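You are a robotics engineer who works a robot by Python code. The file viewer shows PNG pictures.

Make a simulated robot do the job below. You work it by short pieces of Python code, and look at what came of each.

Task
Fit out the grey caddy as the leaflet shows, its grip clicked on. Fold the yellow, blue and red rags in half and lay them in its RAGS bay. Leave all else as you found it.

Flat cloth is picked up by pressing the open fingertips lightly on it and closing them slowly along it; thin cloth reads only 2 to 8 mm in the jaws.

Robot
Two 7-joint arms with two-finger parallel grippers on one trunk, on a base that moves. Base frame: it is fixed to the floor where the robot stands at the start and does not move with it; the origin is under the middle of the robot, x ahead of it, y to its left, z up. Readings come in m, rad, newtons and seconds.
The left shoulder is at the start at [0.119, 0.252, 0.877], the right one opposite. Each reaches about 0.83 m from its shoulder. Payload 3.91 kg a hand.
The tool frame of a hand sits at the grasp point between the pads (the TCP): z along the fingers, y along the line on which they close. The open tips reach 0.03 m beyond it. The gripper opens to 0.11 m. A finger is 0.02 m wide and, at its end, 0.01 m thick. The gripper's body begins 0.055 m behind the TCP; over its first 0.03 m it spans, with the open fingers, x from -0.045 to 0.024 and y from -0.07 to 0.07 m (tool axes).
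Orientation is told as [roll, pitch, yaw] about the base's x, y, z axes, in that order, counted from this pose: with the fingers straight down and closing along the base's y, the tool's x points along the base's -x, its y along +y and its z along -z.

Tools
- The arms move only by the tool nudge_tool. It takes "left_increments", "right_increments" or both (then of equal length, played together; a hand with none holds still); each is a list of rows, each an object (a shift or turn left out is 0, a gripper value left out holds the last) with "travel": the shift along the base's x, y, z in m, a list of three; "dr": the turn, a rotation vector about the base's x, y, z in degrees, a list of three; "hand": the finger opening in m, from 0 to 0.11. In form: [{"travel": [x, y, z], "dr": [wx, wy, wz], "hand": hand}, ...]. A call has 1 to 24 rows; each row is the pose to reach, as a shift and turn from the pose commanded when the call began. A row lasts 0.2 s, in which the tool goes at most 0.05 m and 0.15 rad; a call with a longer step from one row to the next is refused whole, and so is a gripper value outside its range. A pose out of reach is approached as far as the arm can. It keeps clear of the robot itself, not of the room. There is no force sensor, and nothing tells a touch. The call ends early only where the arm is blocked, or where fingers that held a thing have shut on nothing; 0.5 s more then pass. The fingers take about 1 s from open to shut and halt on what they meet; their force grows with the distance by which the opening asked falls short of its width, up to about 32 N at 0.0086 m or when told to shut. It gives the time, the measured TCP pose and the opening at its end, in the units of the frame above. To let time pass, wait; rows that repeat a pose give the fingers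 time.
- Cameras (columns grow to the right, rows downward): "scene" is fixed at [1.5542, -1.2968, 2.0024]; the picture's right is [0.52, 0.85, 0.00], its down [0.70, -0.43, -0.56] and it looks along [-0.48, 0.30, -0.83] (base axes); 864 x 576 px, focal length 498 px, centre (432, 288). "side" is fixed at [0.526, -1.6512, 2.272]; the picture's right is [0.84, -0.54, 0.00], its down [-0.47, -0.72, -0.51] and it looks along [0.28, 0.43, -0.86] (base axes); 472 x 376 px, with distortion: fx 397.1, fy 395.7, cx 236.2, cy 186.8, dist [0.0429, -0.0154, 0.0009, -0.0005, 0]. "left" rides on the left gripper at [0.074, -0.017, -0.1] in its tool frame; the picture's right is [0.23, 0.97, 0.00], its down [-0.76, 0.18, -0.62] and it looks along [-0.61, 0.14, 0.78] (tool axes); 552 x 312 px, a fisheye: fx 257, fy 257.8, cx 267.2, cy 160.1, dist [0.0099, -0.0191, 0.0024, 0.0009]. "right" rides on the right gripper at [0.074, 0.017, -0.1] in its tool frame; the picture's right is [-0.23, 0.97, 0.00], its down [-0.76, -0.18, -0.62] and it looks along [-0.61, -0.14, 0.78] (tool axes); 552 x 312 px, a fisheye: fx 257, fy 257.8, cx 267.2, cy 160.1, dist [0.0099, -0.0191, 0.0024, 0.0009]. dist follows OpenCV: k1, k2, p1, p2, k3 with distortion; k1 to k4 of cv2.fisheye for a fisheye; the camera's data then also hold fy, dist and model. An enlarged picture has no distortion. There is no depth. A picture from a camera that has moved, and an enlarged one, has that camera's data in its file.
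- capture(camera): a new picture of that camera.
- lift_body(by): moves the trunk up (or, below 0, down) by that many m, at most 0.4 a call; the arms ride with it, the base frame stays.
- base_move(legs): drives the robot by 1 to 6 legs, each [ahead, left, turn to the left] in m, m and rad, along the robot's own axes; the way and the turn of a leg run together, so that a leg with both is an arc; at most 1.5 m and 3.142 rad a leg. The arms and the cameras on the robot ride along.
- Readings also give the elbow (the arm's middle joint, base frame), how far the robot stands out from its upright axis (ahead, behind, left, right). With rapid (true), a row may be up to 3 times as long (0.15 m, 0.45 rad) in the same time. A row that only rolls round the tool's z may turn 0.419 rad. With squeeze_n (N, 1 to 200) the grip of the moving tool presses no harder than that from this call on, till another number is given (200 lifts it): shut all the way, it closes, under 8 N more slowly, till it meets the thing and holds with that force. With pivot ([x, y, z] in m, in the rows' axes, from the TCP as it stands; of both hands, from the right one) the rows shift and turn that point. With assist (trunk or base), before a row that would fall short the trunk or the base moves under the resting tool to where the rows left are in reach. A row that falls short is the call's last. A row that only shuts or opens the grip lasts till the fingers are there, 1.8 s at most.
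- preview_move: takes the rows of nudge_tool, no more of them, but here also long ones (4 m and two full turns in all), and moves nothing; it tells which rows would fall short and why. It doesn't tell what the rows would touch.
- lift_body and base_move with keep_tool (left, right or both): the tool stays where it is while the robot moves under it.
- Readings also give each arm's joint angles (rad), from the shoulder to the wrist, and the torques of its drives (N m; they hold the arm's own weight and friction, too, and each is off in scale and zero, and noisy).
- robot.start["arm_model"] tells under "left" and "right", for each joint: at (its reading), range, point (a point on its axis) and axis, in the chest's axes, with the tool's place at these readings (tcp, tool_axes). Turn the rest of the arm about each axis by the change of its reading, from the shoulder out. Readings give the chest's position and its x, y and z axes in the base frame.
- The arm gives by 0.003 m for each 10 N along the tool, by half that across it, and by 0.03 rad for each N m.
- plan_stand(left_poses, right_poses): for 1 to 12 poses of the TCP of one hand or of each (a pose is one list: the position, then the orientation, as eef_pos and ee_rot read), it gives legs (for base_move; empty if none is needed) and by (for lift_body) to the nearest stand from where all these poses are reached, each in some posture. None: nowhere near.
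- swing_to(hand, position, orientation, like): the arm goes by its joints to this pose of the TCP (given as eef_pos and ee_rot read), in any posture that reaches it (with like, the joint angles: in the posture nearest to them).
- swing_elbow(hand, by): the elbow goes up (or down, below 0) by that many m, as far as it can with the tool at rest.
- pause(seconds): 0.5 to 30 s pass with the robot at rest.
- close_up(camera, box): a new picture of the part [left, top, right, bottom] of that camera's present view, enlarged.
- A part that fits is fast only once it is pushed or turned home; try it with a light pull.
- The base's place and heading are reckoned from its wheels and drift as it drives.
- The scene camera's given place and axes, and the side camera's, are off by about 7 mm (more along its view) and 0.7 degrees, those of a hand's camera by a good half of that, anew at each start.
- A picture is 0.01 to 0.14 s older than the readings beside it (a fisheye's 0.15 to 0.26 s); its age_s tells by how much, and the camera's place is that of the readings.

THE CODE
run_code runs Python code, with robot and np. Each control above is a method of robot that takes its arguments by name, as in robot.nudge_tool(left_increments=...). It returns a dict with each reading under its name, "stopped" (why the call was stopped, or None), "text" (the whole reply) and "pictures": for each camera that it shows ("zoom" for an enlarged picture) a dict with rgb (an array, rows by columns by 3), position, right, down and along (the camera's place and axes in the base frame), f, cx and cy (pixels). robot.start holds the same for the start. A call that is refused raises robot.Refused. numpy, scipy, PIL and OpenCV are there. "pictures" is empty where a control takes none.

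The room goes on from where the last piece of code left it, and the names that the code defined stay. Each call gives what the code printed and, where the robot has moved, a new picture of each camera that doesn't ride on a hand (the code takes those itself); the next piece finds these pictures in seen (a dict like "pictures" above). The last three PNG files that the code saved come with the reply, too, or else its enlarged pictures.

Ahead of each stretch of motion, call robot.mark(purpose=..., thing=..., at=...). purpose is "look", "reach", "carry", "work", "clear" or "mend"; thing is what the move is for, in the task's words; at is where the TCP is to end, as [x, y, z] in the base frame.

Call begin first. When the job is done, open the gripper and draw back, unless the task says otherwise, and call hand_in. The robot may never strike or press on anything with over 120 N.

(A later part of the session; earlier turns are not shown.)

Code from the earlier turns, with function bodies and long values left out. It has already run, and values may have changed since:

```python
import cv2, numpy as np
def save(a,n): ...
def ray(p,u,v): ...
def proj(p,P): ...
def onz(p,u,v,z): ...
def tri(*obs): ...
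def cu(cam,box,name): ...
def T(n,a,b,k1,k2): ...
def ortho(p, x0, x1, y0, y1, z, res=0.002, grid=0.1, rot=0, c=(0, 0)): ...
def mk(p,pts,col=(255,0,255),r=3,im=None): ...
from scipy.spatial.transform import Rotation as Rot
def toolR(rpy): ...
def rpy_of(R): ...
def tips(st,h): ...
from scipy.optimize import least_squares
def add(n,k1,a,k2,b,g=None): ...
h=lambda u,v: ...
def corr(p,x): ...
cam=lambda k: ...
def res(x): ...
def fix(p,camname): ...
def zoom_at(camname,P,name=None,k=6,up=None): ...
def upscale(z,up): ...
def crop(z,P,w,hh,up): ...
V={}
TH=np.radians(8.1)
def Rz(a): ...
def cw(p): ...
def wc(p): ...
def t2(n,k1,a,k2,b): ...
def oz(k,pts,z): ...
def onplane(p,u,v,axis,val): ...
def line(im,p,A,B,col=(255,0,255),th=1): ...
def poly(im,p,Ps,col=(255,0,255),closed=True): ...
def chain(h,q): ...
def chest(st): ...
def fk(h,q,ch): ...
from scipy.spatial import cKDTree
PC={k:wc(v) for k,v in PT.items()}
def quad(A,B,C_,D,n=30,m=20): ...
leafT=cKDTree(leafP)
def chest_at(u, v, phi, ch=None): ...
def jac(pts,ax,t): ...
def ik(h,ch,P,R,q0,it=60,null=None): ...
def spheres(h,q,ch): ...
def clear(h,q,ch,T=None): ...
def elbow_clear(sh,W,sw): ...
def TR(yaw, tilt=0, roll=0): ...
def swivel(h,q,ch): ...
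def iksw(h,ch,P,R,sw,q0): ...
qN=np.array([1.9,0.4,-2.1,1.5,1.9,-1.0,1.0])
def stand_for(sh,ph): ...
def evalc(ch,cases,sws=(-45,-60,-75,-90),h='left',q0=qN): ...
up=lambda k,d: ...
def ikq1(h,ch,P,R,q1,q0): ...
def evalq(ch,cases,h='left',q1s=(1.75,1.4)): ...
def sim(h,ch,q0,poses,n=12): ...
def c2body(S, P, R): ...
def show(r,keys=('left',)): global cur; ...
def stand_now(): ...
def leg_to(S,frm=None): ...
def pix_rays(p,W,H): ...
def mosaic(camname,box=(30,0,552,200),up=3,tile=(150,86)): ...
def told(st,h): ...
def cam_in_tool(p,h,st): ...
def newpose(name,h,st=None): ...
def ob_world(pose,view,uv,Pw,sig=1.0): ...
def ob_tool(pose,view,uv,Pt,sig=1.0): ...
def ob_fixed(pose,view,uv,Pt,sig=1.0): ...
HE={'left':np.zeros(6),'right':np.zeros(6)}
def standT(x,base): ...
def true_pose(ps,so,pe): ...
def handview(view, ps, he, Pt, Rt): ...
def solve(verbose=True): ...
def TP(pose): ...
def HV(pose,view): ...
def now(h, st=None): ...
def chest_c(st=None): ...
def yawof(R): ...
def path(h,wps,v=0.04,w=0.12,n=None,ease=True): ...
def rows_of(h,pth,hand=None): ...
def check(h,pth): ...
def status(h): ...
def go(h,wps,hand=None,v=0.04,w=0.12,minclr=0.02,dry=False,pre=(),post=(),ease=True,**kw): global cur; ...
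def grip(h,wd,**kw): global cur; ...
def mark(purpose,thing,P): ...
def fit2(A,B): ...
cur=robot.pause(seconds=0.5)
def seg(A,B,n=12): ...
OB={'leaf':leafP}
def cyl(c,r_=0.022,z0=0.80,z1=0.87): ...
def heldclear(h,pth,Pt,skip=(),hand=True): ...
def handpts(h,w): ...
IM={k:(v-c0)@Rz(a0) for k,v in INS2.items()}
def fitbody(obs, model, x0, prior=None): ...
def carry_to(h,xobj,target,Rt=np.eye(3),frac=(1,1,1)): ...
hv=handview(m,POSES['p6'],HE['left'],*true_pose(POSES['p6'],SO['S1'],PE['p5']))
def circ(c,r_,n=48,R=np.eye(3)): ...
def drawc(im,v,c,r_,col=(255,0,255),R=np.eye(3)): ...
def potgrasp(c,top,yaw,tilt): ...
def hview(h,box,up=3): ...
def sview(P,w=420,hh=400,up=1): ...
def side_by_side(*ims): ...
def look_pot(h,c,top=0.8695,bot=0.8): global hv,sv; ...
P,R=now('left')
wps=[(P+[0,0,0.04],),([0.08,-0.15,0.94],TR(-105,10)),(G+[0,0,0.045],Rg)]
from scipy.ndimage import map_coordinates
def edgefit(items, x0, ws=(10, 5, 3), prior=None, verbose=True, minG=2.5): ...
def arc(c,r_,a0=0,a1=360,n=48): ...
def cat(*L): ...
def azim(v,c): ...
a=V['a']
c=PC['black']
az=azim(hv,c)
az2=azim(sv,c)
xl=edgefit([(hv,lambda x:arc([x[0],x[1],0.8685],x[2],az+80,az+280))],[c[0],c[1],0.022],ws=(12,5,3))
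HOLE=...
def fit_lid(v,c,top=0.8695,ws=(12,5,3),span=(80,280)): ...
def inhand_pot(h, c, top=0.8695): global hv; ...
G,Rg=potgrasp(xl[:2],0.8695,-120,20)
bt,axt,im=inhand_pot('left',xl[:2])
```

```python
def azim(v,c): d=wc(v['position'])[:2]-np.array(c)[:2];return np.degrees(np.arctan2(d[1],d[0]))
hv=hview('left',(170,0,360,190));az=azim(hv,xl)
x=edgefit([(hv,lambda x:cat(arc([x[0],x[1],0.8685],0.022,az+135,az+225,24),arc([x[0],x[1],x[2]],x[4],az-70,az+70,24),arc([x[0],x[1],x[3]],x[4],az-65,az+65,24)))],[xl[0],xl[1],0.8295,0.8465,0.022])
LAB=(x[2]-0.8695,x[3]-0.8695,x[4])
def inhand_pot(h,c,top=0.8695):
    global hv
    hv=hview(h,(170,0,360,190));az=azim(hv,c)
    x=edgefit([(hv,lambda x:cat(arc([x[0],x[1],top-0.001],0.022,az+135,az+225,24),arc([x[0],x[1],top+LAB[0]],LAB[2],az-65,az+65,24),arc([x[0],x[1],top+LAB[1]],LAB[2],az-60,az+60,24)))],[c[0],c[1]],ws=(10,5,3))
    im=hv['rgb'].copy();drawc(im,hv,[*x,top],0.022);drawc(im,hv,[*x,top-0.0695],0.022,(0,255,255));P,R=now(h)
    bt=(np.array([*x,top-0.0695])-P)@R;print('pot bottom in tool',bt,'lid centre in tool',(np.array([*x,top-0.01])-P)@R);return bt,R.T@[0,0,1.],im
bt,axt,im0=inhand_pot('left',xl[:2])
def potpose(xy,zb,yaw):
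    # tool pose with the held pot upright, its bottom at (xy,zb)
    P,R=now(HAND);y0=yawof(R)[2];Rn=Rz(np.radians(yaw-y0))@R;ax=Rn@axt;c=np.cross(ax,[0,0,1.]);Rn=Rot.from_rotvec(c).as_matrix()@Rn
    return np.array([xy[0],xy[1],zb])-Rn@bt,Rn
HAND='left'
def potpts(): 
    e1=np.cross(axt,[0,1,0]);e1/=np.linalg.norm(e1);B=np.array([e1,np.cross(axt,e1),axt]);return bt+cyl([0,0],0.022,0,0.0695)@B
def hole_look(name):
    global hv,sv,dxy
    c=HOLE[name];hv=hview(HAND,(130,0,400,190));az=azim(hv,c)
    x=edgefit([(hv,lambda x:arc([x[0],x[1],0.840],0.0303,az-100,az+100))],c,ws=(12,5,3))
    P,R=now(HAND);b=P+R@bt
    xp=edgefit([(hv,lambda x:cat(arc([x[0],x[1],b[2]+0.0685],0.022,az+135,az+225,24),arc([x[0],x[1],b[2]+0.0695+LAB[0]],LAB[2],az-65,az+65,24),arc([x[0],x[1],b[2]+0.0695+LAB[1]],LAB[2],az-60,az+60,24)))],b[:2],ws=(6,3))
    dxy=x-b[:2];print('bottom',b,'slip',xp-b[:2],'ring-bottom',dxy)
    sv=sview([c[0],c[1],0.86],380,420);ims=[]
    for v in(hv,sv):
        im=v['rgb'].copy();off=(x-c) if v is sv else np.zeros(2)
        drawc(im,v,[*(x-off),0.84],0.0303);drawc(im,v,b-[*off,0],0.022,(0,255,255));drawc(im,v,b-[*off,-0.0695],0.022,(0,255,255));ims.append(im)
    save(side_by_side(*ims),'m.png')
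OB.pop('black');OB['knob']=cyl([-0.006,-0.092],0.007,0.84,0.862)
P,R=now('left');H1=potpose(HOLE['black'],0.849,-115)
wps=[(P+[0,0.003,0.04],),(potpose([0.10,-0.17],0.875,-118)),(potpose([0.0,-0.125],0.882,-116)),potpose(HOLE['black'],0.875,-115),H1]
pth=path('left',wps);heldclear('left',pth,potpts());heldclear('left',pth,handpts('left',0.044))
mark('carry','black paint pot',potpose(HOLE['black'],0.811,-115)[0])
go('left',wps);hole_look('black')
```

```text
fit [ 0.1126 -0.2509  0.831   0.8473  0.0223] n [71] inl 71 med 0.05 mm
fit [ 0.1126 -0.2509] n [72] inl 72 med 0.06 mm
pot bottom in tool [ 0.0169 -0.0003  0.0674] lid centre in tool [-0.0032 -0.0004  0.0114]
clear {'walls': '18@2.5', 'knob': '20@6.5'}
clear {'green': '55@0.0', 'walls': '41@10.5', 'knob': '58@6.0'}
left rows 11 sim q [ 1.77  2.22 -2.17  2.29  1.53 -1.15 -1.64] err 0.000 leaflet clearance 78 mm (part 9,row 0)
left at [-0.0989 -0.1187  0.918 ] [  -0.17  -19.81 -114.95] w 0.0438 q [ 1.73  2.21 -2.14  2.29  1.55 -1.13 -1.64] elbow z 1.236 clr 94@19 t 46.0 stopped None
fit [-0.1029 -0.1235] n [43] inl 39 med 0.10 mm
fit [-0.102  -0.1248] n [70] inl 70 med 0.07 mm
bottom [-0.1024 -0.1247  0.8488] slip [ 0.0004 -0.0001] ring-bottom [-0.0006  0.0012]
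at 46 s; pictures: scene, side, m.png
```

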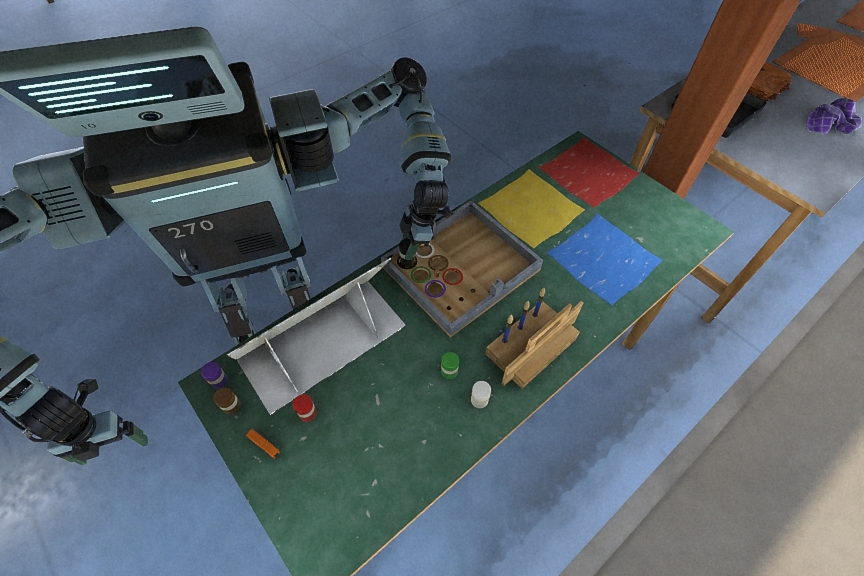

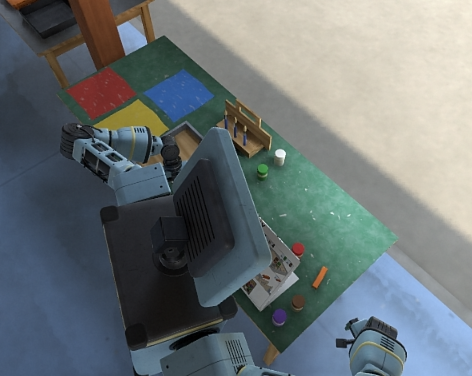

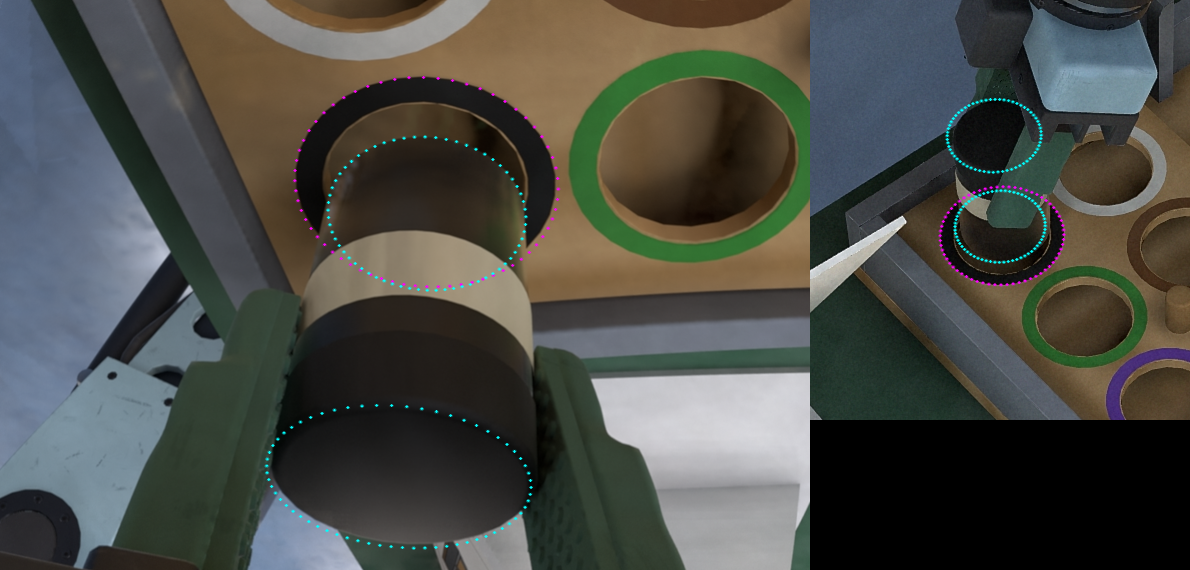

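```python
def pot_down(name,d,zb=0.8112):
    P,R=now(HAND);b=P+R@bt;T0=P+[d[0],d[1],0]
    go(HAND,[(T0-[0,0,0.004],),(T0-[0,0,b[2]-zb],)],v=0.012)
    P,R=now(HAND);b=P+R@bt;hv=hview(HAND,(170,0,360,190));az=azim(hv,b)
    xp=edgefit([(hv,lambda x:cat(arc([x[0],x[1],b[2]+0.0685],0.022,az+135,az+225,24),arc([x[0],x[1],b[2]+0.0695+LAB[1]],LAB[2],az-60,az+60,24)))],b[:2],ws=(6,3))
    slip=np.linalg.norm(xp-b[:2]);print('bottom',b,'slip %.4f'%slip,cur[HAND+'_joint torques'])
    return cur['stopped'] is None and abs(b[2]-zb)<0.002 and slip<0.0015
def pot_hover(name,yaw,tilt,via=(),purpose_thing=None):
    G,Rg=potgrasp(PC[name],0.8695,yaw,tilt);P,R=now(HAND)
    wps=[(P+[0,0,0.05],)]+list(via)+[(G+[0,0,0.045],Rg)];pth=path(HAND,wps)
    heldclear(HAND,pth[1:],handpts(HAND,0.066));mark('reach',name+' paint pot',G)
    go(HAND,wps,hand=lambda s:None if s*len(pth)<2.5 else 0.066)
    look_pot(HAND,PC[name]);return fit_lid(hv,PC[name])
def pot_release(name):
    mark('clear',name+' paint pot',now(HAND)[0]+[0,0,0.05]);grip(HAND,0.052);OB[name]=cyl(HOLE[name],0.022,0.84,0.881)
ok=pot_down('black',(-0.0008,0.0006))
if ok:
    pot_release('black')
    xl=pot_hover('white',20,20,via=[([0.1,-0.15,0.975],TR(-60,20)),([0.26,-0.235,0.96],TR(0,20))]);print(xl,PC['white'])
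```

```text
left rows 5 sim q [ 1.76  2.15 -2.3   2.22  1.49 -1.02 -1.64] err 0.000 leaflet clearance 95 mm (part 19,row 0)
left at [-0.0999 -0.1188  0.8836] [  -0.17  -19.87 -114.95] w 0.0438 q [ 1.78  2.16 -2.28  2.22  1.5  -1.04 -1.64] elbow z 1.225 clr 96@13 t 47.5 stopped None
fit [-0.1032 -0.1251] n [48] inl 48 med 0.08 mm
bottom [-0.1033 -0.1249  0.8144] slip 0.0002 [-2.41, -0.75, 3.47, 0.5, -0.33, 0.15, 0.05]
at 47 s; pictures: scene, side, 258_zoom.png, 259_zoom.png, 260_zoom.png
```

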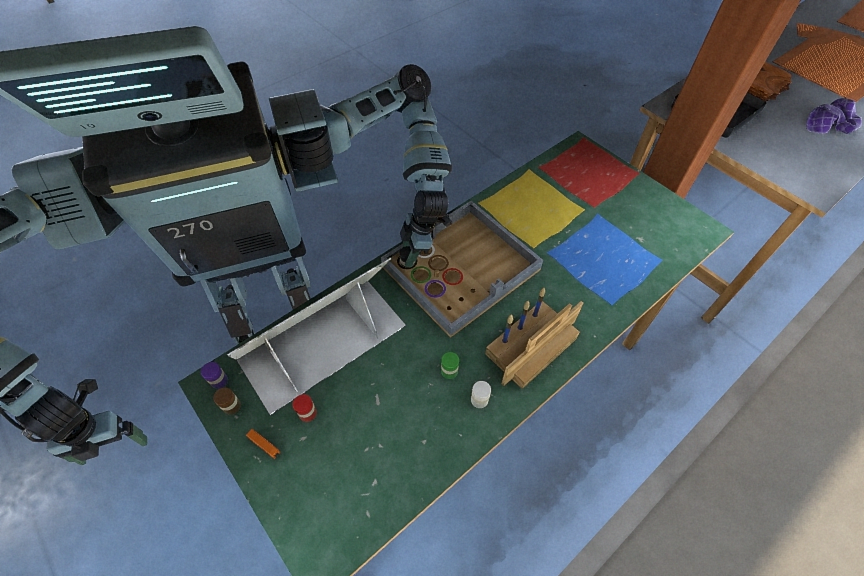

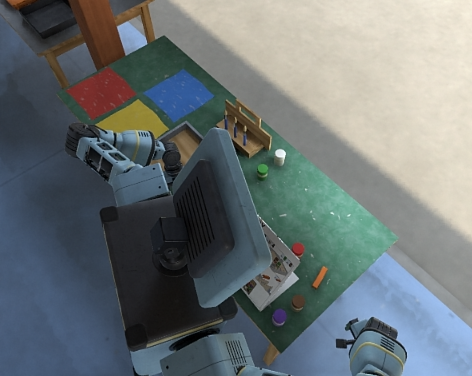

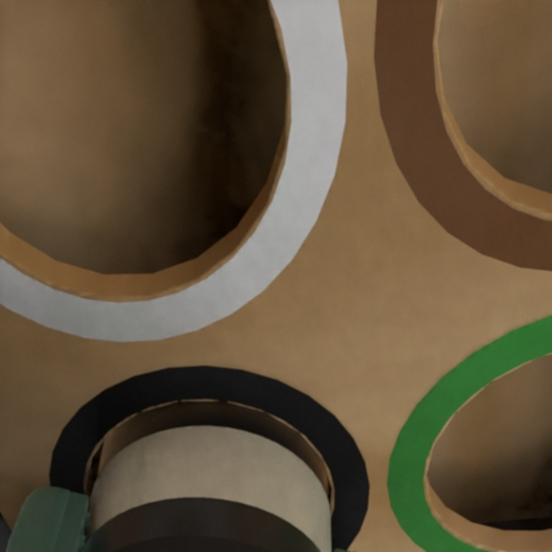

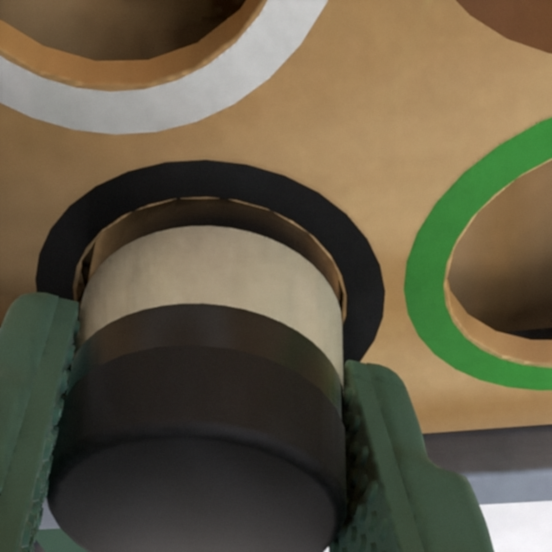

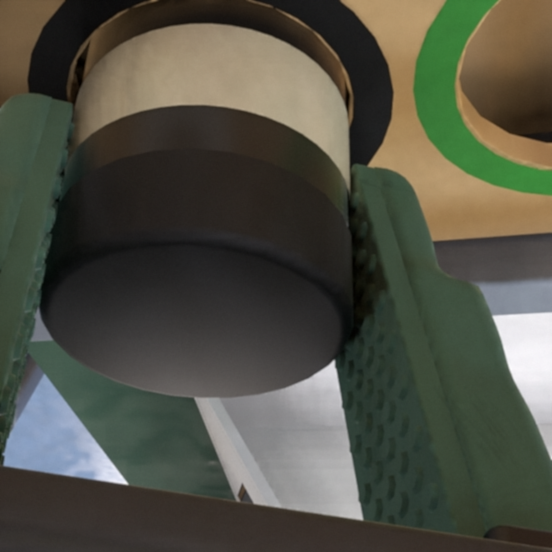

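```python
pot_release('black')
xl=pot_hover('white',20,20,via=[([0.1,-0.15,0.975],TR(-60,20)),([0.26,-0.235,0.96],TR(0,20))]);print(xl,PC['white'])
```

```text
left at [-0.0996 -0.1182  0.8807] [  -0.17  -19.93 -114.84] w 0.0517 q [ 1.78  2.15 -2.3   2.22  1.49 -1.03 -1.64] elbow z 1.224 clr 97@13 t 48.2 stopped None
clear {'div': '29@20.5', 'white': '17@20.5', 'green': '59@17.0', 'walls': '27@0.0', 'black': '11@0.0'}
left rows 22 sim q [ 1.71  0.93 -2.03  1.27  1.33 -0.94  1.23] err 0.000 leaflet clearance 68 mm (part 14,row 10)
left at [ 0.3338 -0.2445  0.9146] [ -0.15 -20.05  20.13] w 0.0658 q [ 1.7   0.94 -2.    1.28  1.32 -0.96  1.23] elbow z 1.224 clr 103@7 t 53.2 stopped None
fit [ 0.3408 -0.2434] n [48] inl 48 med 0.05 mm
[ 0.3408 -0.2434] [ 0.3393 -0.2424  0.8697]
at 53 s; pictures: scene, side, m.png
```

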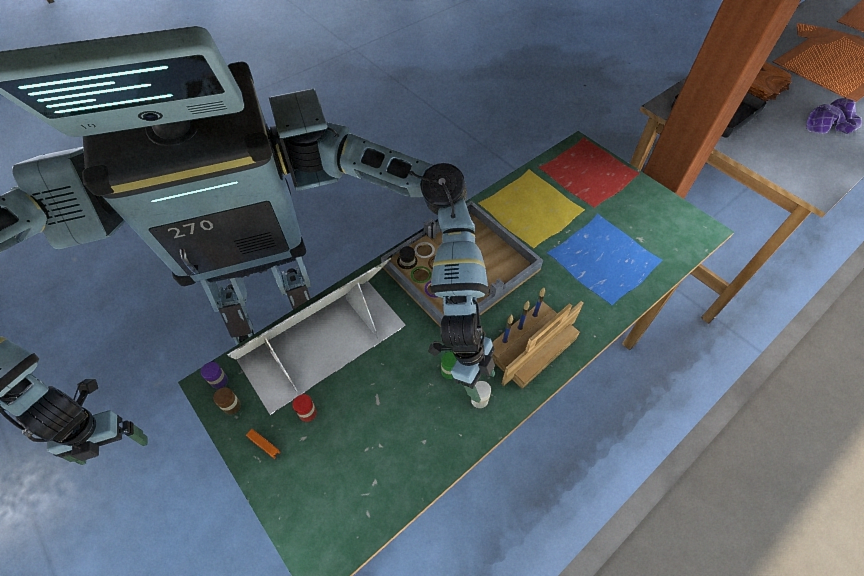

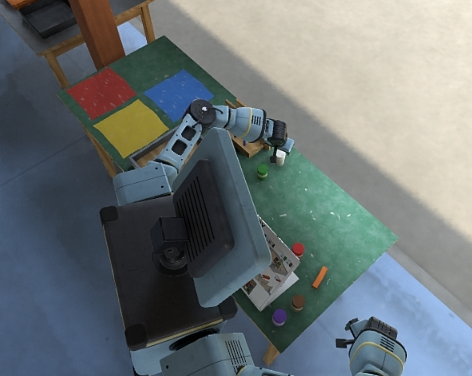

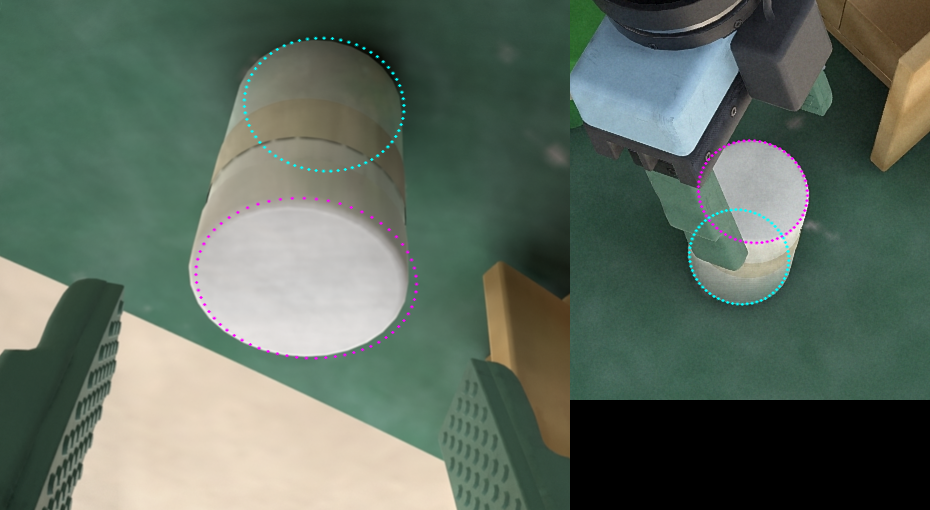

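```python
def pot_pick(name,yaw,tilt):
    global bt,axt,im0
    G,Rg=potgrasp(xl[:2],0.8695,yaw,tilt);heldclear(HAND,[(G,Rg)],handpts(HAND,0.066),skip=(name,))
    go(HAND,[(G,Rg)],v=0.022,post=[0.0],squeeze_n=20)
    assert 0.040<cur[HAND+'_grip_width']<0.047
    bt,axt,im0=inhand_pot(HAND,xl[:2]);OB.pop(name)
def pot_carry(name,via,yaw,zapp=0.897,dry=False):
    P,R=now(HAND);wps=[(P+[0,0,0.04],)]+[potpose(xy,z,y) for xy,z,y in via]+[potpose(HOLE[name],zapp,yaw),potpose(HOLE[name],0.849,yaw)]
    pth=path(HAND,wps);heldclear(HAND,pth,potpts());heldclear(HAND,pth,handpts(HAND,0.044))
    heldclear(HAND,[potpose(HOLE[name],0.812,yaw)],handpts(HAND,0.052))
    if dry: check(HAND,pth);return
    mark('carry',name+' paint pot',potpose(HOLE[name],0.812,yaw)[0]);go(HAND,wps);hole_look(name)
pot_pick('white',20,20)
pot_carry('white',[([0.27,-0.235],0.895,5),([0.10,-0.13],0.915,-50)],-90)
```

```text
clear {'div': '29@0.0', 'green': '54@0.5'}
left rows 4 sim q [ 1.6   0.88 -2.    1.17  1.31 -0.87  1.23] err 0.000 leaflet clearance 84 mm (part 7,row 3)
left at [ 0.3342 -0.2452  0.8691] [ -0.15 -19.93  20.13] w 0.044 q [ 1.61  0.88 -2.03  1.18  1.33 -0.86  1.23] elbow z 1.203 clr 85@7 t 55.7 stopped None
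fit [ 0.3409 -0.2432] n [45] inl 43 med 0.08 mm
pot bottom in tool [ 0.017  -0.0002  0.0673] lid centre in tool [-0.0033 -0.0004  0.0114]
clear {'div': '50@0.0', 'green': '21@3.0', 'posts': '32@18.5', 'walls': '21@19.5', 'knob': '47@15.0', 'black': '21@19.5'}
clear {'div': '38@0.5', 'posts': '35@19.5', 'walls': '39@19.5', 'black': '37@19.5'}
clear {'posts': '23@0.5', 'walls': '2@0.0', 'knob': '56@0.5', 'black': '37@0.5'}
left rows 20 sim q [ 1.85  2.43 -2.12  2.15  1.6  -1.18 -1.54] err 0.000 leaflet clearance 73 mm (part 16,row 6)
left at [-0.1011 -0.0523  0.9177] [ -0.05 -19.95 -90.2 ] w 0.044 q [ 1.7   2.36 -2.1   2.15  1.67 -1.05 -1.55] elbow z 1.245 clr 174@19 t 60.2 stopped None
fit [-0.1044 -0.0593] n [48] inl 48 med 0.06 mm
fit [-0.1014 -0.0584] n [52] inl 52 med 0.11 mm
bottom [-0.1014 -0.0593  0.8486] slip [-0.      0.0009] ring-bottom [-0.0031 -0.0001]
at 60 s; pictures: scene, side, m.png
```

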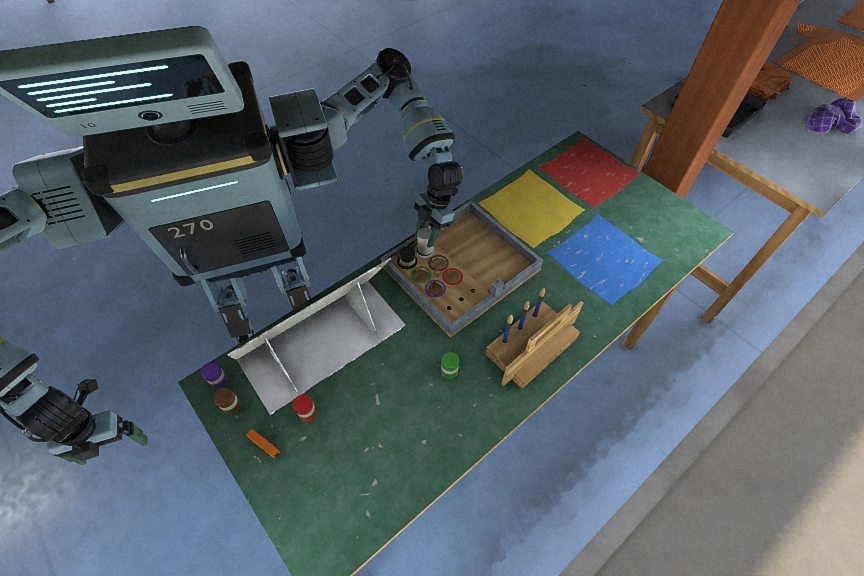

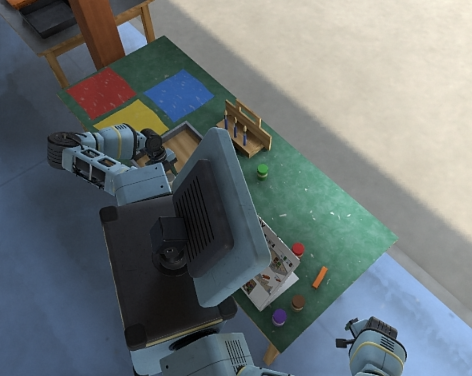

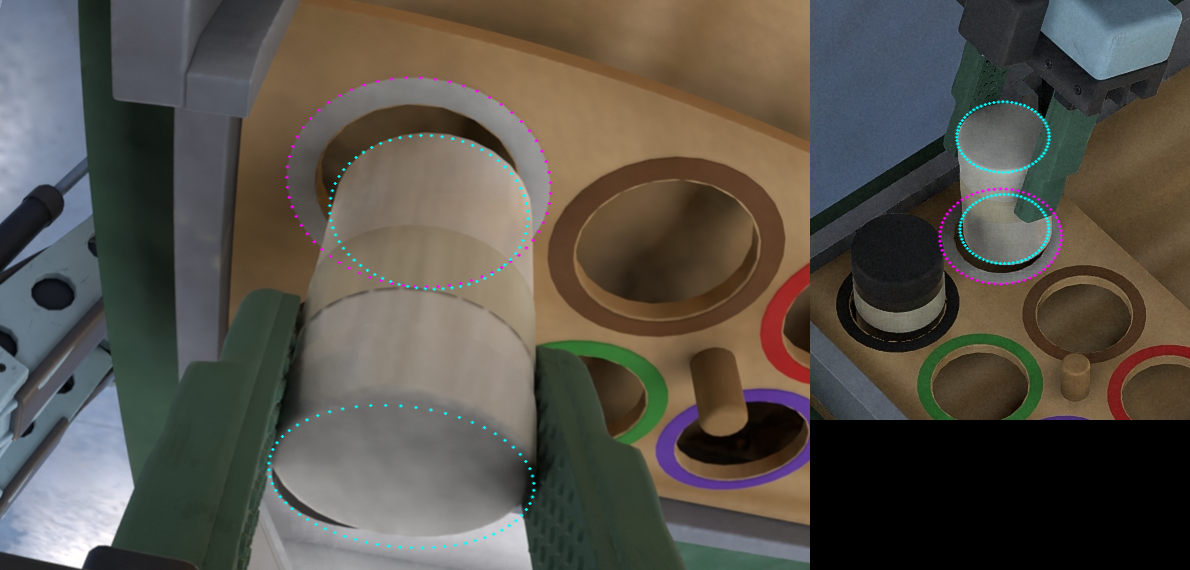

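```python
def shiftview(v,d): q=dict(v);q['position']=v['position']+Rz(TH)@np.array(d);return q
def pot_model(v,x,ax,parts=('lid','lab','bot','side')):
    c=np.array(x[:3]);az=azim(v,c);A=lambda h_,r_,a0,a1,n:arc(c+ax*h_,r_,az+a0,az+a1,n);L=[]
    if 'lid' in parts:L.append(A(0.0685,0.0218,120,240,24))
    if 'lab' in parts:L+= [A(0.0695+LAB[0],LAB[2],-55,55,16),A(0.0695+LAB[1],LAB[2],-50,50,16)]
    if 'bot' in parts:L.append(A(0.0008,0.0218,-70,70,24))
    return cat(*L)
def hole_look(name,others=(),free=True,sparts=('lid','lab','bot')):
    global hv,sv,dxy,dz
    c=HOLE[name];hv=hview(HAND,(130,0,400,190));az=azim(hv,c)
    def rings(x): return cat(arc([c[0]+x[0],c[1]+x[1],0.840+x[2]],0.0303,az-100,az+100),*[arc([HOLE[o][0]+x[0],HOLE[o][1]+x[1],0.840+x[2]],0.0303,n=36) for o in others])
    x=edgefit([(hv,rings)],[0,0,0],ws=(14,6,3),prior=np.array([.01,.01,.001]))
    hv=shiftview(hv,-x);P,R=now(HAND);b=P+R@bt-x;ax=R@axt
    sv=sview([c[0],c[1],0.87],380,420)
    xp=edgefit([(hv,lambda y:pot_model(hv,y,ax)),(sv,lambda y:pot_model(sv,y,ax,sparts))],b,ws=(10,5,3),prior=np.array([.001,.001,.001]))
    dxy=np.array(c)-xp[:2];dz=xp[2];print('arm error',-x,'pot bottom',xp,'slip',xp-b,'to move',dxy);ims=[]
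    for v in(hv,sv):
        im=v['rgb'].copy();drawc(im,v,[*c,0.84],0.0303);drawc(im,v,xp,0.022,(0,255,255));drawc(im,v,xp+ax*0.0695,0.022,(0,255,255));ims.append(im)
    save(side_by_side(*ims),'m.png')
hole_look('white',('brown',))
```

```text
fit [-0.0023 -0.0013 -0.0021] n [84] inl 86 med 0.12 mm
fit [-0.0983 -0.0586  0.8489] n [59, 60] inl 100 med 0.21 mm
arm error [0.0023 0.0013 0.0021] pot bottom [-0.0983 -0.0586  0.8489] slip [ 0.0007 -0.0006 -0.0018] to move [-0.0037 -0.0005]
at 60 s; pictures: m.png
```

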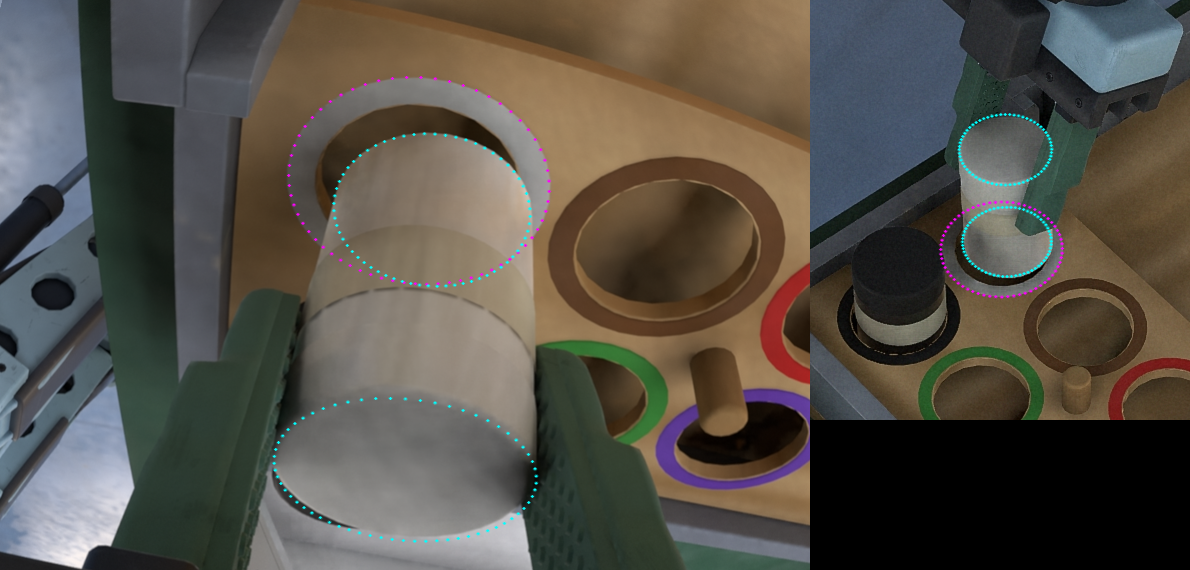

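```python
def pot_down(name,d=None,zb=0.8115):
    d=dxy if d is None else d
    P,R=now(HAND);T0=P+[d[0],d[1],0];Tend=T0-[0,0,dz-zb]
    hv0=hview(HAND,(170,0,360,190))['rgb']
    go(HAND,[(T0-[0,0,0.003],),(T0-[0,0,0.008],),(Tend,)],v=0.011)
    P,R=now(HAND);hv1=hview(HAND,(170,0,360,190))['rgb'];save(side_by_side(hv0,hv1)[::2,::2],'d.png')
    print('short by',(P-Tend).round(4),cur[HAND+'_joint torques'])
    g=lambda i:cv2.cvtColor(i[270:560,170:400],cv2.COLOR_RGB2GRAY).astype(np.float32)
    return cur['stopped'] is None and np.linalg.norm(P-Tend)<0.004
if pot_down('white',(-0.0033,-0.0004)):
    pot_release('white')
    xl=pot_hover('green',-90,20,via=[([0.08,-0.16,0.965],TR(-90,20)),([0.19,-0.24,0.95],TR(-90,20))]);print(xl,PC['green'])
```

```text
left rows 5 sim q [ 1.75  2.32 -2.24  2.08  1.62 -0.96 -1.57] err 0.000 leaflet clearance 173 mm (part 15,row 4)
left at [-0.1039 -0.0534  0.8852] [ -0.34 -20.12 -90.09] w 0.0438 q [ 1.68  2.29 -2.2   2.09  1.66 -0.92 -1.57] elbow z 1.245 clr 174@15 t 61.6 stopped None
short by [ 0.0005 -0.0008  0.0049] [-4.96, 2.02, 3.23, -0.08, -0.49, 0.13, -0.14]
at 62 s; pictures: scene, side, d.png
```

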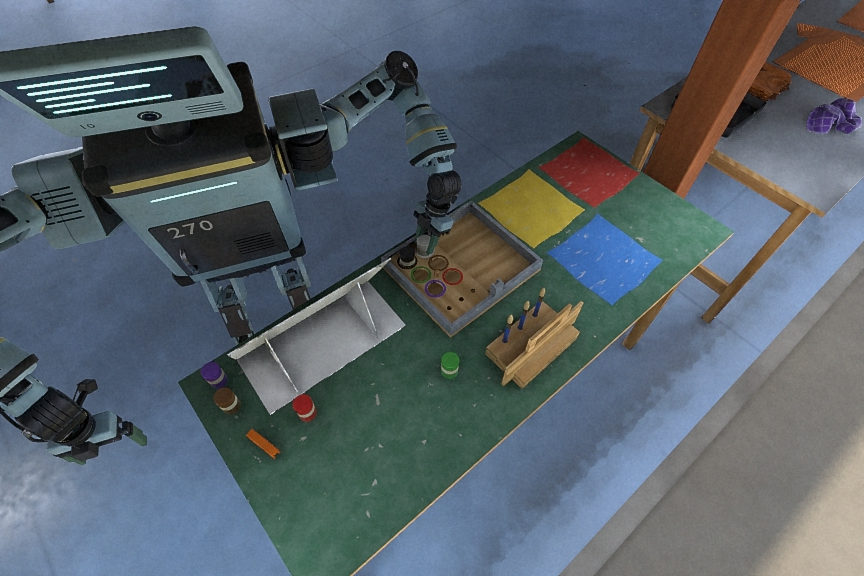

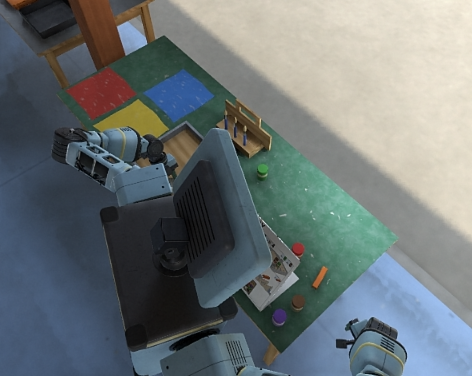

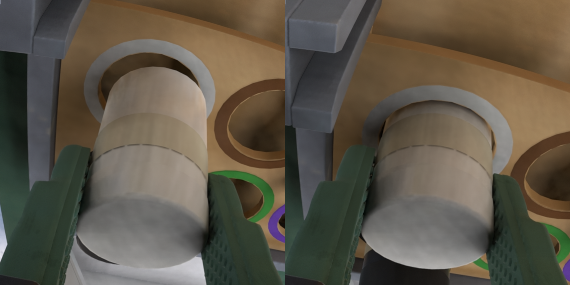

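```python
pot_release('white')
xl=pot_hover('green',-90,20,via=[([0.08,-0.16,0.965],TR(-90,20)),([0.19,-0.24,0.95],TR(-90,20))]);print(xl,PC['green'])
s_=sview([-0.08,-0.09,0.86],400,330,2);save(s_['rgb'],'a.png')
for k in('black','white'):
    az=azim(s_,HOLE[k]);edgefit([(s_,lambda x:arc([x[0],x[1],x[2]],0.022,az+80,az+280))],[*HOLE[k],0.883],ws=(8,4),prior=np.array([.0003,.0003,.01]))
```

```text
left at [-0.1046 -0.0525  0.8808] [ -0.11 -19.84 -90.2 ] w 0.0517 q [ 1.68  2.29 -2.22  2.09  1.65 -0.91 -1.57] elbow z 1.244 clr 173@15 t 62.1 stopped None
clear {'b3': '48@12.5', 'green': '17@12.5', 'posts': '32@0.0', 'walls': '26@0.0', 'knob': '55@0.0', 'black': '39@0.0', 'white': '9@0.0'}
left rows 14 sim q [ 1.62  1.21 -1.89  1.45  1.93 -0.95 -1.13] err 0.000 leaflet clearance 73 mm (part 14,row 9)
left at [ 0.231  -0.2428  0.9146] [  0.06 -20.12 -89.8 ] w 0.0658 q [ 1.62  1.21 -1.89  1.45  1.92 -0.95 -1.13] elbow z 1.221 clr 117@8 t 65.4 stopped None
fit [ 0.2303 -0.2475] n [41] inl 41 med 0.04 mm
[ 0.2303 -0.2475] [ 0.2307 -0.2487  0.8696]
fit [-0.1019 -0.123   0.881 ] n [44] inl 42 med 0.08 mm
fit [-0.1006 -0.0591  0.8843] n [48] inl 48 med 0.08 mm
at 65 s; pictures: scene, side, m.png, a.png
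```

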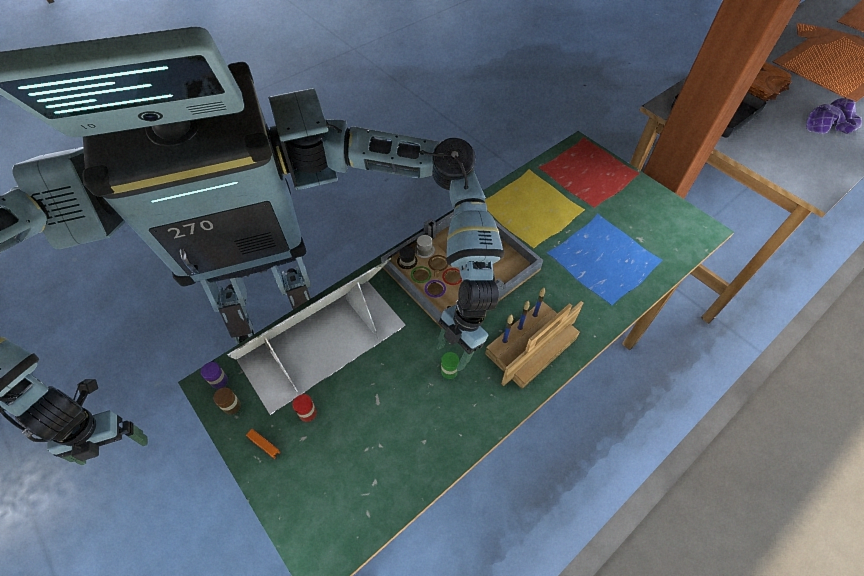

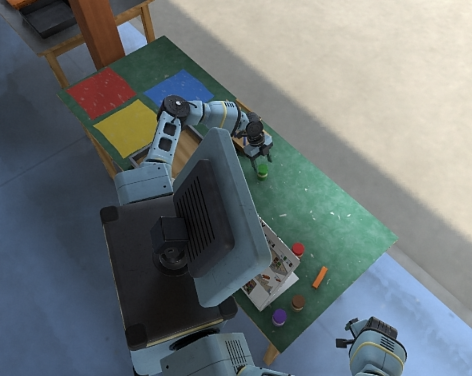

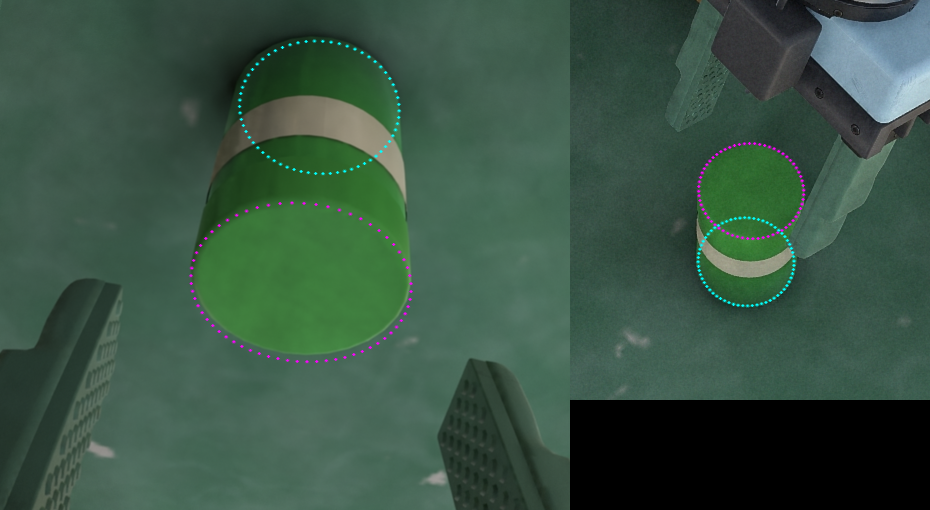

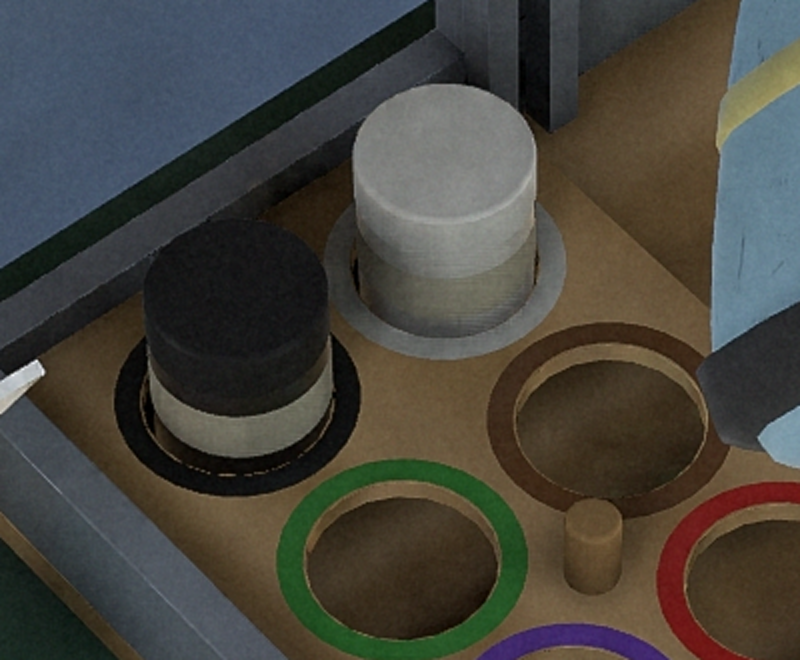

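```python
for k in('black','white'): OB[k]=cyl(HOLE[k],0.022,0.84,0.884)
pot_pick('green',-90,20)
def pot_carry(name,via,yaw,zapp=0.897,dry=False,others=()):
    P,R=now(HAND);wps=[(P+[0,0,0.04],)]+[potpose(xy,z,y) for xy,z,y in via]+[potpose(HOLE[name],zapp,yaw),potpose(HOLE[name],0.849,yaw)]
    pth=path(HAND,wps);heldclear(HAND,pth,potpts());heldclear(HAND,pth,handpts(HAND,0.044))
    E=potpose(HOLE[name],0.814,yaw);X=E[0]+handpts(HAND,0.052)@E[1].T;print('at the end',{k:int(1000*cKDTree(v).query(X)[0].min()) for k,v in OB.items() if cKDTree(v).query(X)[0].min()<0.04})
    if dry: check(HAND,pth);return
    mark('carry',name+' paint pot',E[0]);go(HAND,wps);hole_look(name,others)
pot_carry('green',[([0.18,-0.225],0.875,-100),([0.06,-0.145],0.89,-122)],-135,zapp=0.885,others=('purple',))
```

```text
clear {'b3': '44@0.5', 'div': '55@0.5'}
left rows 4 sim q [ 1.52  1.15 -1.9   1.37  1.97 -0.86 -1.21] err 0.000 leaflet clearance 103 mm (part 8,row 3)
left at [ 0.2302 -0.2417  0.8693] [  0.06 -20.12 -90.31] w 0.044 q [ 1.51  1.16 -1.87  1.37  1.96 -0.87 -1.2 ] elbow z 1.201 clr 103@8 t 67.9 stopped None
fit [ 0.23   -0.2496] n [65] inl 56 med 0.11 mm
pot bottom in tool [ 0.0165 -0.0002  0.0677] lid centre in tool [-0.004  -0.0002  0.0119]
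clear {'walls': '21@10.5', 'knob': '17@10.5', 'black': '19@10.5', 'white': '47@10.5'}
clear {'b3': '43@0.0', 'div': '58@0.0', 'walls': '45@10.5', 'knob': '44@10.5', 'black': '16@10.5', 'white': '38@10.5'}
at the end {'walls': 13, 'knob': 35, 'black': 12, 'white': 29}
left rows 11 sim q [ 1.6   1.91 -1.99  2.11  1.68 -1.15 -1.9 ] err 0.000 leaflet clearance 84 mm (part 13,row 9)
left at [-0.0329 -0.1193  0.9183] [   0.34  -19.96 -135.12] w 0.044 q [ 1.59  1.91 -1.99  2.11  1.68 -1.14 -1.9 ] elbow z 1.251 clr 86@13 t 70.6 stopped None
fit [-0.0031  0.0005 -0.0025] n [68] inl 70 med 0.12 mm
fit [-0.0347 -0.1256  0.8506] n [59, 51] inl 99 med 0.22 mm
arm error [ 0.0031 -0.0005  0.0025] pot bottom [-0.0347 -0.1256  0.8506] slip [ 0.0004 -0.0002 -0.0009] to move [-0.0035  0.0007]
at 71 s; pictures: scene, side, m.png
```

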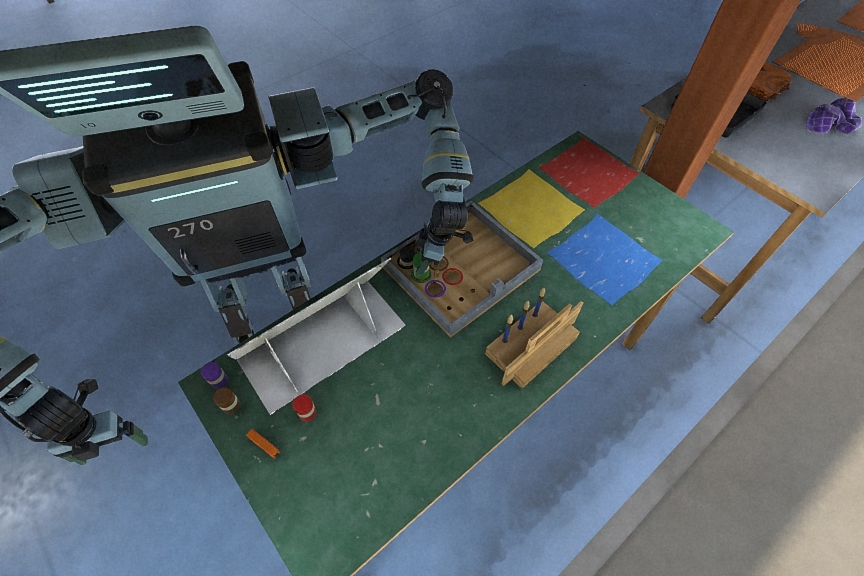

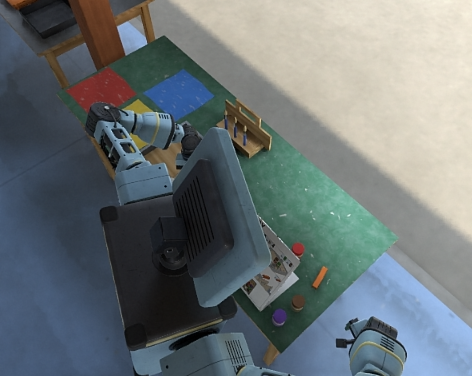

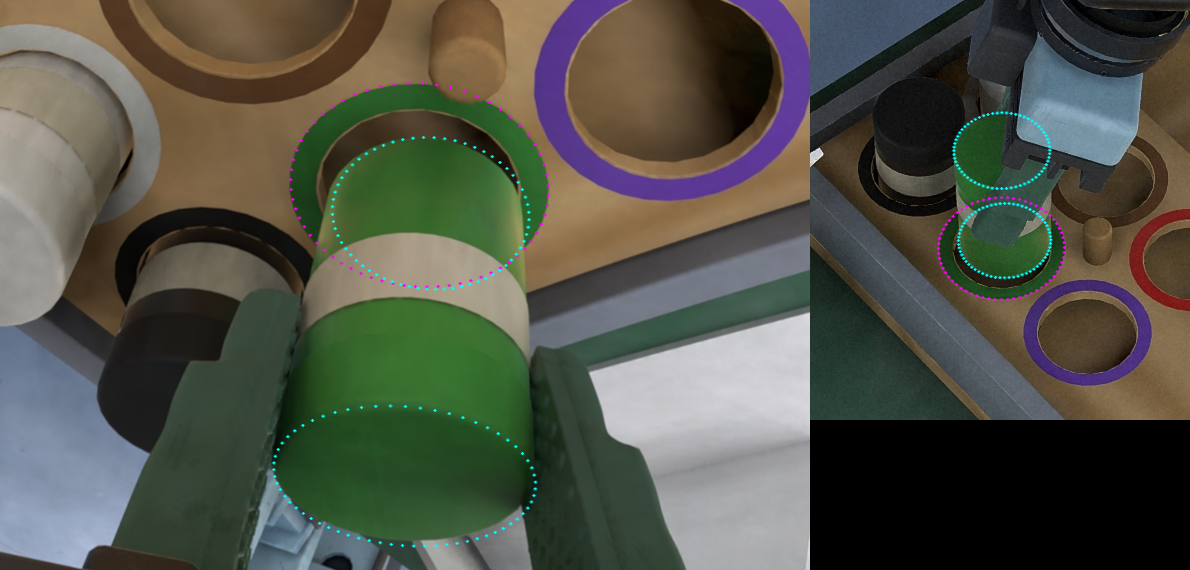

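```python
if pot_down('green',(-0.003,0.0008),0.8155): pot_release('green');OB['green']=cyl(HOLE['green'],0.022,0.84,0.884)
def ev(ch,P,R,q1=1.6):
    q,e=ikq1('left',ch,P,R,q1,qN);c=clear('left',q,ch);pts=fk('left',q,ch)[0];X=P+handpts('left',0.066)@R.T
    return '%sarm%d hand%d L%.2f q2 %.2f q7 %.1f'%('X' if e>2e-3 else '',c[:13].min()*1000,leafT.query(X)[0].min()*1000,np.linalg.norm(pts[5]-pts[1]),q[1],q[6])
for sh,ph in(((-0.46,-0.52),-15),((-0.50,-0.52),-15),((-0.50,-0.48),-20)):
    S2=stand_for(sh,ph);ch=chest_at(*S2);print(sh,np.round(S2,3))
    for t in(30,40):
        for k,c,top,ys in(('brown',PC['brown'],.8695,(40,55,70)),('purple',PC['purple'],.8695,(55,)),('brH',HOLE['brown'],.884,(0,45)),('puH',HOLE['purple'],.884,(0,25))):
            print('  ',t,k,[(y,ev(ch,*potgrasp(c,top,y,t))) for y in ys])
```

```text
left rows 5 sim q [ 1.57  1.84 -2.09  2.06  1.66 -1.02 -1.92] err 0.000 leaflet clearance 87 mm (part 13,row 0)
left at [-0.0355 -0.1185  0.8846] [   0.23  -20.08 -135.12] w 0.044 q [ 1.59  1.85 -2.1   2.06  1.66 -1.04 -1.92] elbow z 1.245 clr 93@13 t 71.8 stopped None
short by [0.0004 0.     0.0014] [0.97, 2.76, 4.69, 1.08, 0.32, 0.07, -0.09]
left at [-0.0356 -0.1185  0.8833] [   0.23  -20.14 -135.12] w 0.0519 q [ 1.59  1.85 -2.1   2.05  1.66 -1.03 -1.92] elbow z 1.245 clr 93@13 t 72.4 stopped None
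(-0.46, -0.52) [-0.54  -0.76  -0.262]
   30 brown [(40, 'arm43 hand25 L0.48 q2 0.31 q7 2.5'), (55, 'arm37 hand43 L0.51 q2 0.25 q7 2.6'), (70, 'arm31 hand54 L0.53 q2 0.20 q7 2.8')]
   30 purple [(55, 'arm74 hand32 L0.45 q2 0.26 q7 2.9')]
   30 brH [(0, 'arm157 hand118 L0.59 q2 1.55 q7 -0.9'), (45, 'arm87 hand71 L0.56 q2 1.57 q7 1.1')]
   30 puH [(0, 'arm78 hand53 L0.58 q2 1.45 q7 -0.5'), (25, 'arm36 hand32 L0.56 q2 1.46 q7 0.7')]
   40 brown [(40, 'arm51 hand36 L0.49 q2 0.22 q7 2.6'), (55, 'arm49 hand48 L0.52 q2 0.15 q7 2.7'), (70, 'arm46 hand56 L0.55 q2 0.09 q7 2.8')]
   40 purple [(55, 'arm79 hand32 L0.47 q2 0.15 q7 2.9')]
   40 brH [(0, 'arm161 hand118 L0.59 q2 1.58 q7 1.7'), (45, 'arm77 hand62 L0.54 q2 1.60 q7 1.6')]
   40 puH [(0, 'arm81 hand52 L0.57 q2 1.49 q7 -1.0'), (25, 'arm34 hand25 L0.54 q2 1.50 q7 1.3')]
(-0.5, -0.52) [-0.58  -0.76  -0.262]
   30 brown [(40, 'arm56 hand25 L0.51 q2 0.30 q7 2.4'), (55, 'arm53 hand43 L0.54 q2 0.23 q7 2.5'), (70, 'arm48 hand54 L0.56 q2 0.17 q7 2.6')]
   30 purple [(55, 'arm89 hand32 L0.48 q2 0.28 q7 2.8')]
   30 brH [(0, 'arm157 hand118 L0.62 q2 1.40 q7 -1.0'), (45, 'arm87 hand71 L0.58 q2 1.43 q7 0.9')]
   30 puH [(0, 'arm78 hand53 L0.61 q2 1.29 q7 -0.7'), (25, 'arm36 hand32 L0.59 q2 1.32 q7 0.5')]
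   40 brown [(40, 'arm67 hand36 L0.52 q2 0.22 q7 2.4'), (55, 'arm65 hand48 L0.55 q2 0.14 q7 2.6'), (70, 'arm63 hand56 L0.58 q2 0.06 q7 2.6')]
   40 purple [(55, 'arm98 hand32 L0.49 q2 0.17 q7 2.8')]
   40 brH [(0, 'arm161 hand118 L0.61 q2 1.44 q7 1.7'), (45, 'arm77 hand62 L0.56 q2 1.47 q7 1.5')]
   40 puH [(0, 'arm81 hand52 L0.60 q2 1.35 q7 2.1'), (25, 'arm34 hand25 L0.57 q2 1.37 q7 1.1')]
(-0.5, -0.48) [-0.6   -0.712 -0.349]
   30 brown [(40, 'arm57 hand25 L0.54 q2 0.26 q7 2.3'), (55, 'arm56 hand43 L0.56 q2 0.19 q7 2.5'), (70, 'arm52 hand54 L0.58 q2 0.12 q7 2.6')]
   30 purple [(55, 'arm91 hand32 L0.50 q2 0.24 q7 2.7')]
   30 brH [(0, 'arm157 hand118 L0.59 q2 1.57 q7 -0.7'), (45, 'arm87 hand71 L0.56 q2 1.55 q7 1.2')]
   30 puH [(0, 'arm78 hand53 L0.59 q2 1.43 q7 -0.4'), (25, 'arm36 hand32 L0.57 q2 1.42 q7 0.8')]
   40 brown [(40, 'arm70 hand36 L0.54 q2 0.18 q7 2.4'), (55, 'arm69 hand48 L0.57 q2 0.09 q7 2.5'), (70, 'arm69 hand56 L0.60 q2 0.00 q7 2.6')]
   40 purple [(55, 'arm102 hand32 L0.52 q2 0.14 q7 2.8')]
   40 brH [(0, 'arm161 hand118 L0.58 q2 1.61 q7 1.8'), (45, 'arm77 hand62 L0.54 q2 1.57 q7 1.6')]
   40 puH [(0, 'arm81 hand52 L0.57 q2 1.48 q7 -0.7'), (25, 'arm34 hand25 L0.55 q2 1.46 q7 1.3')]
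at 72 s; pictures: scene, side, d.png
```

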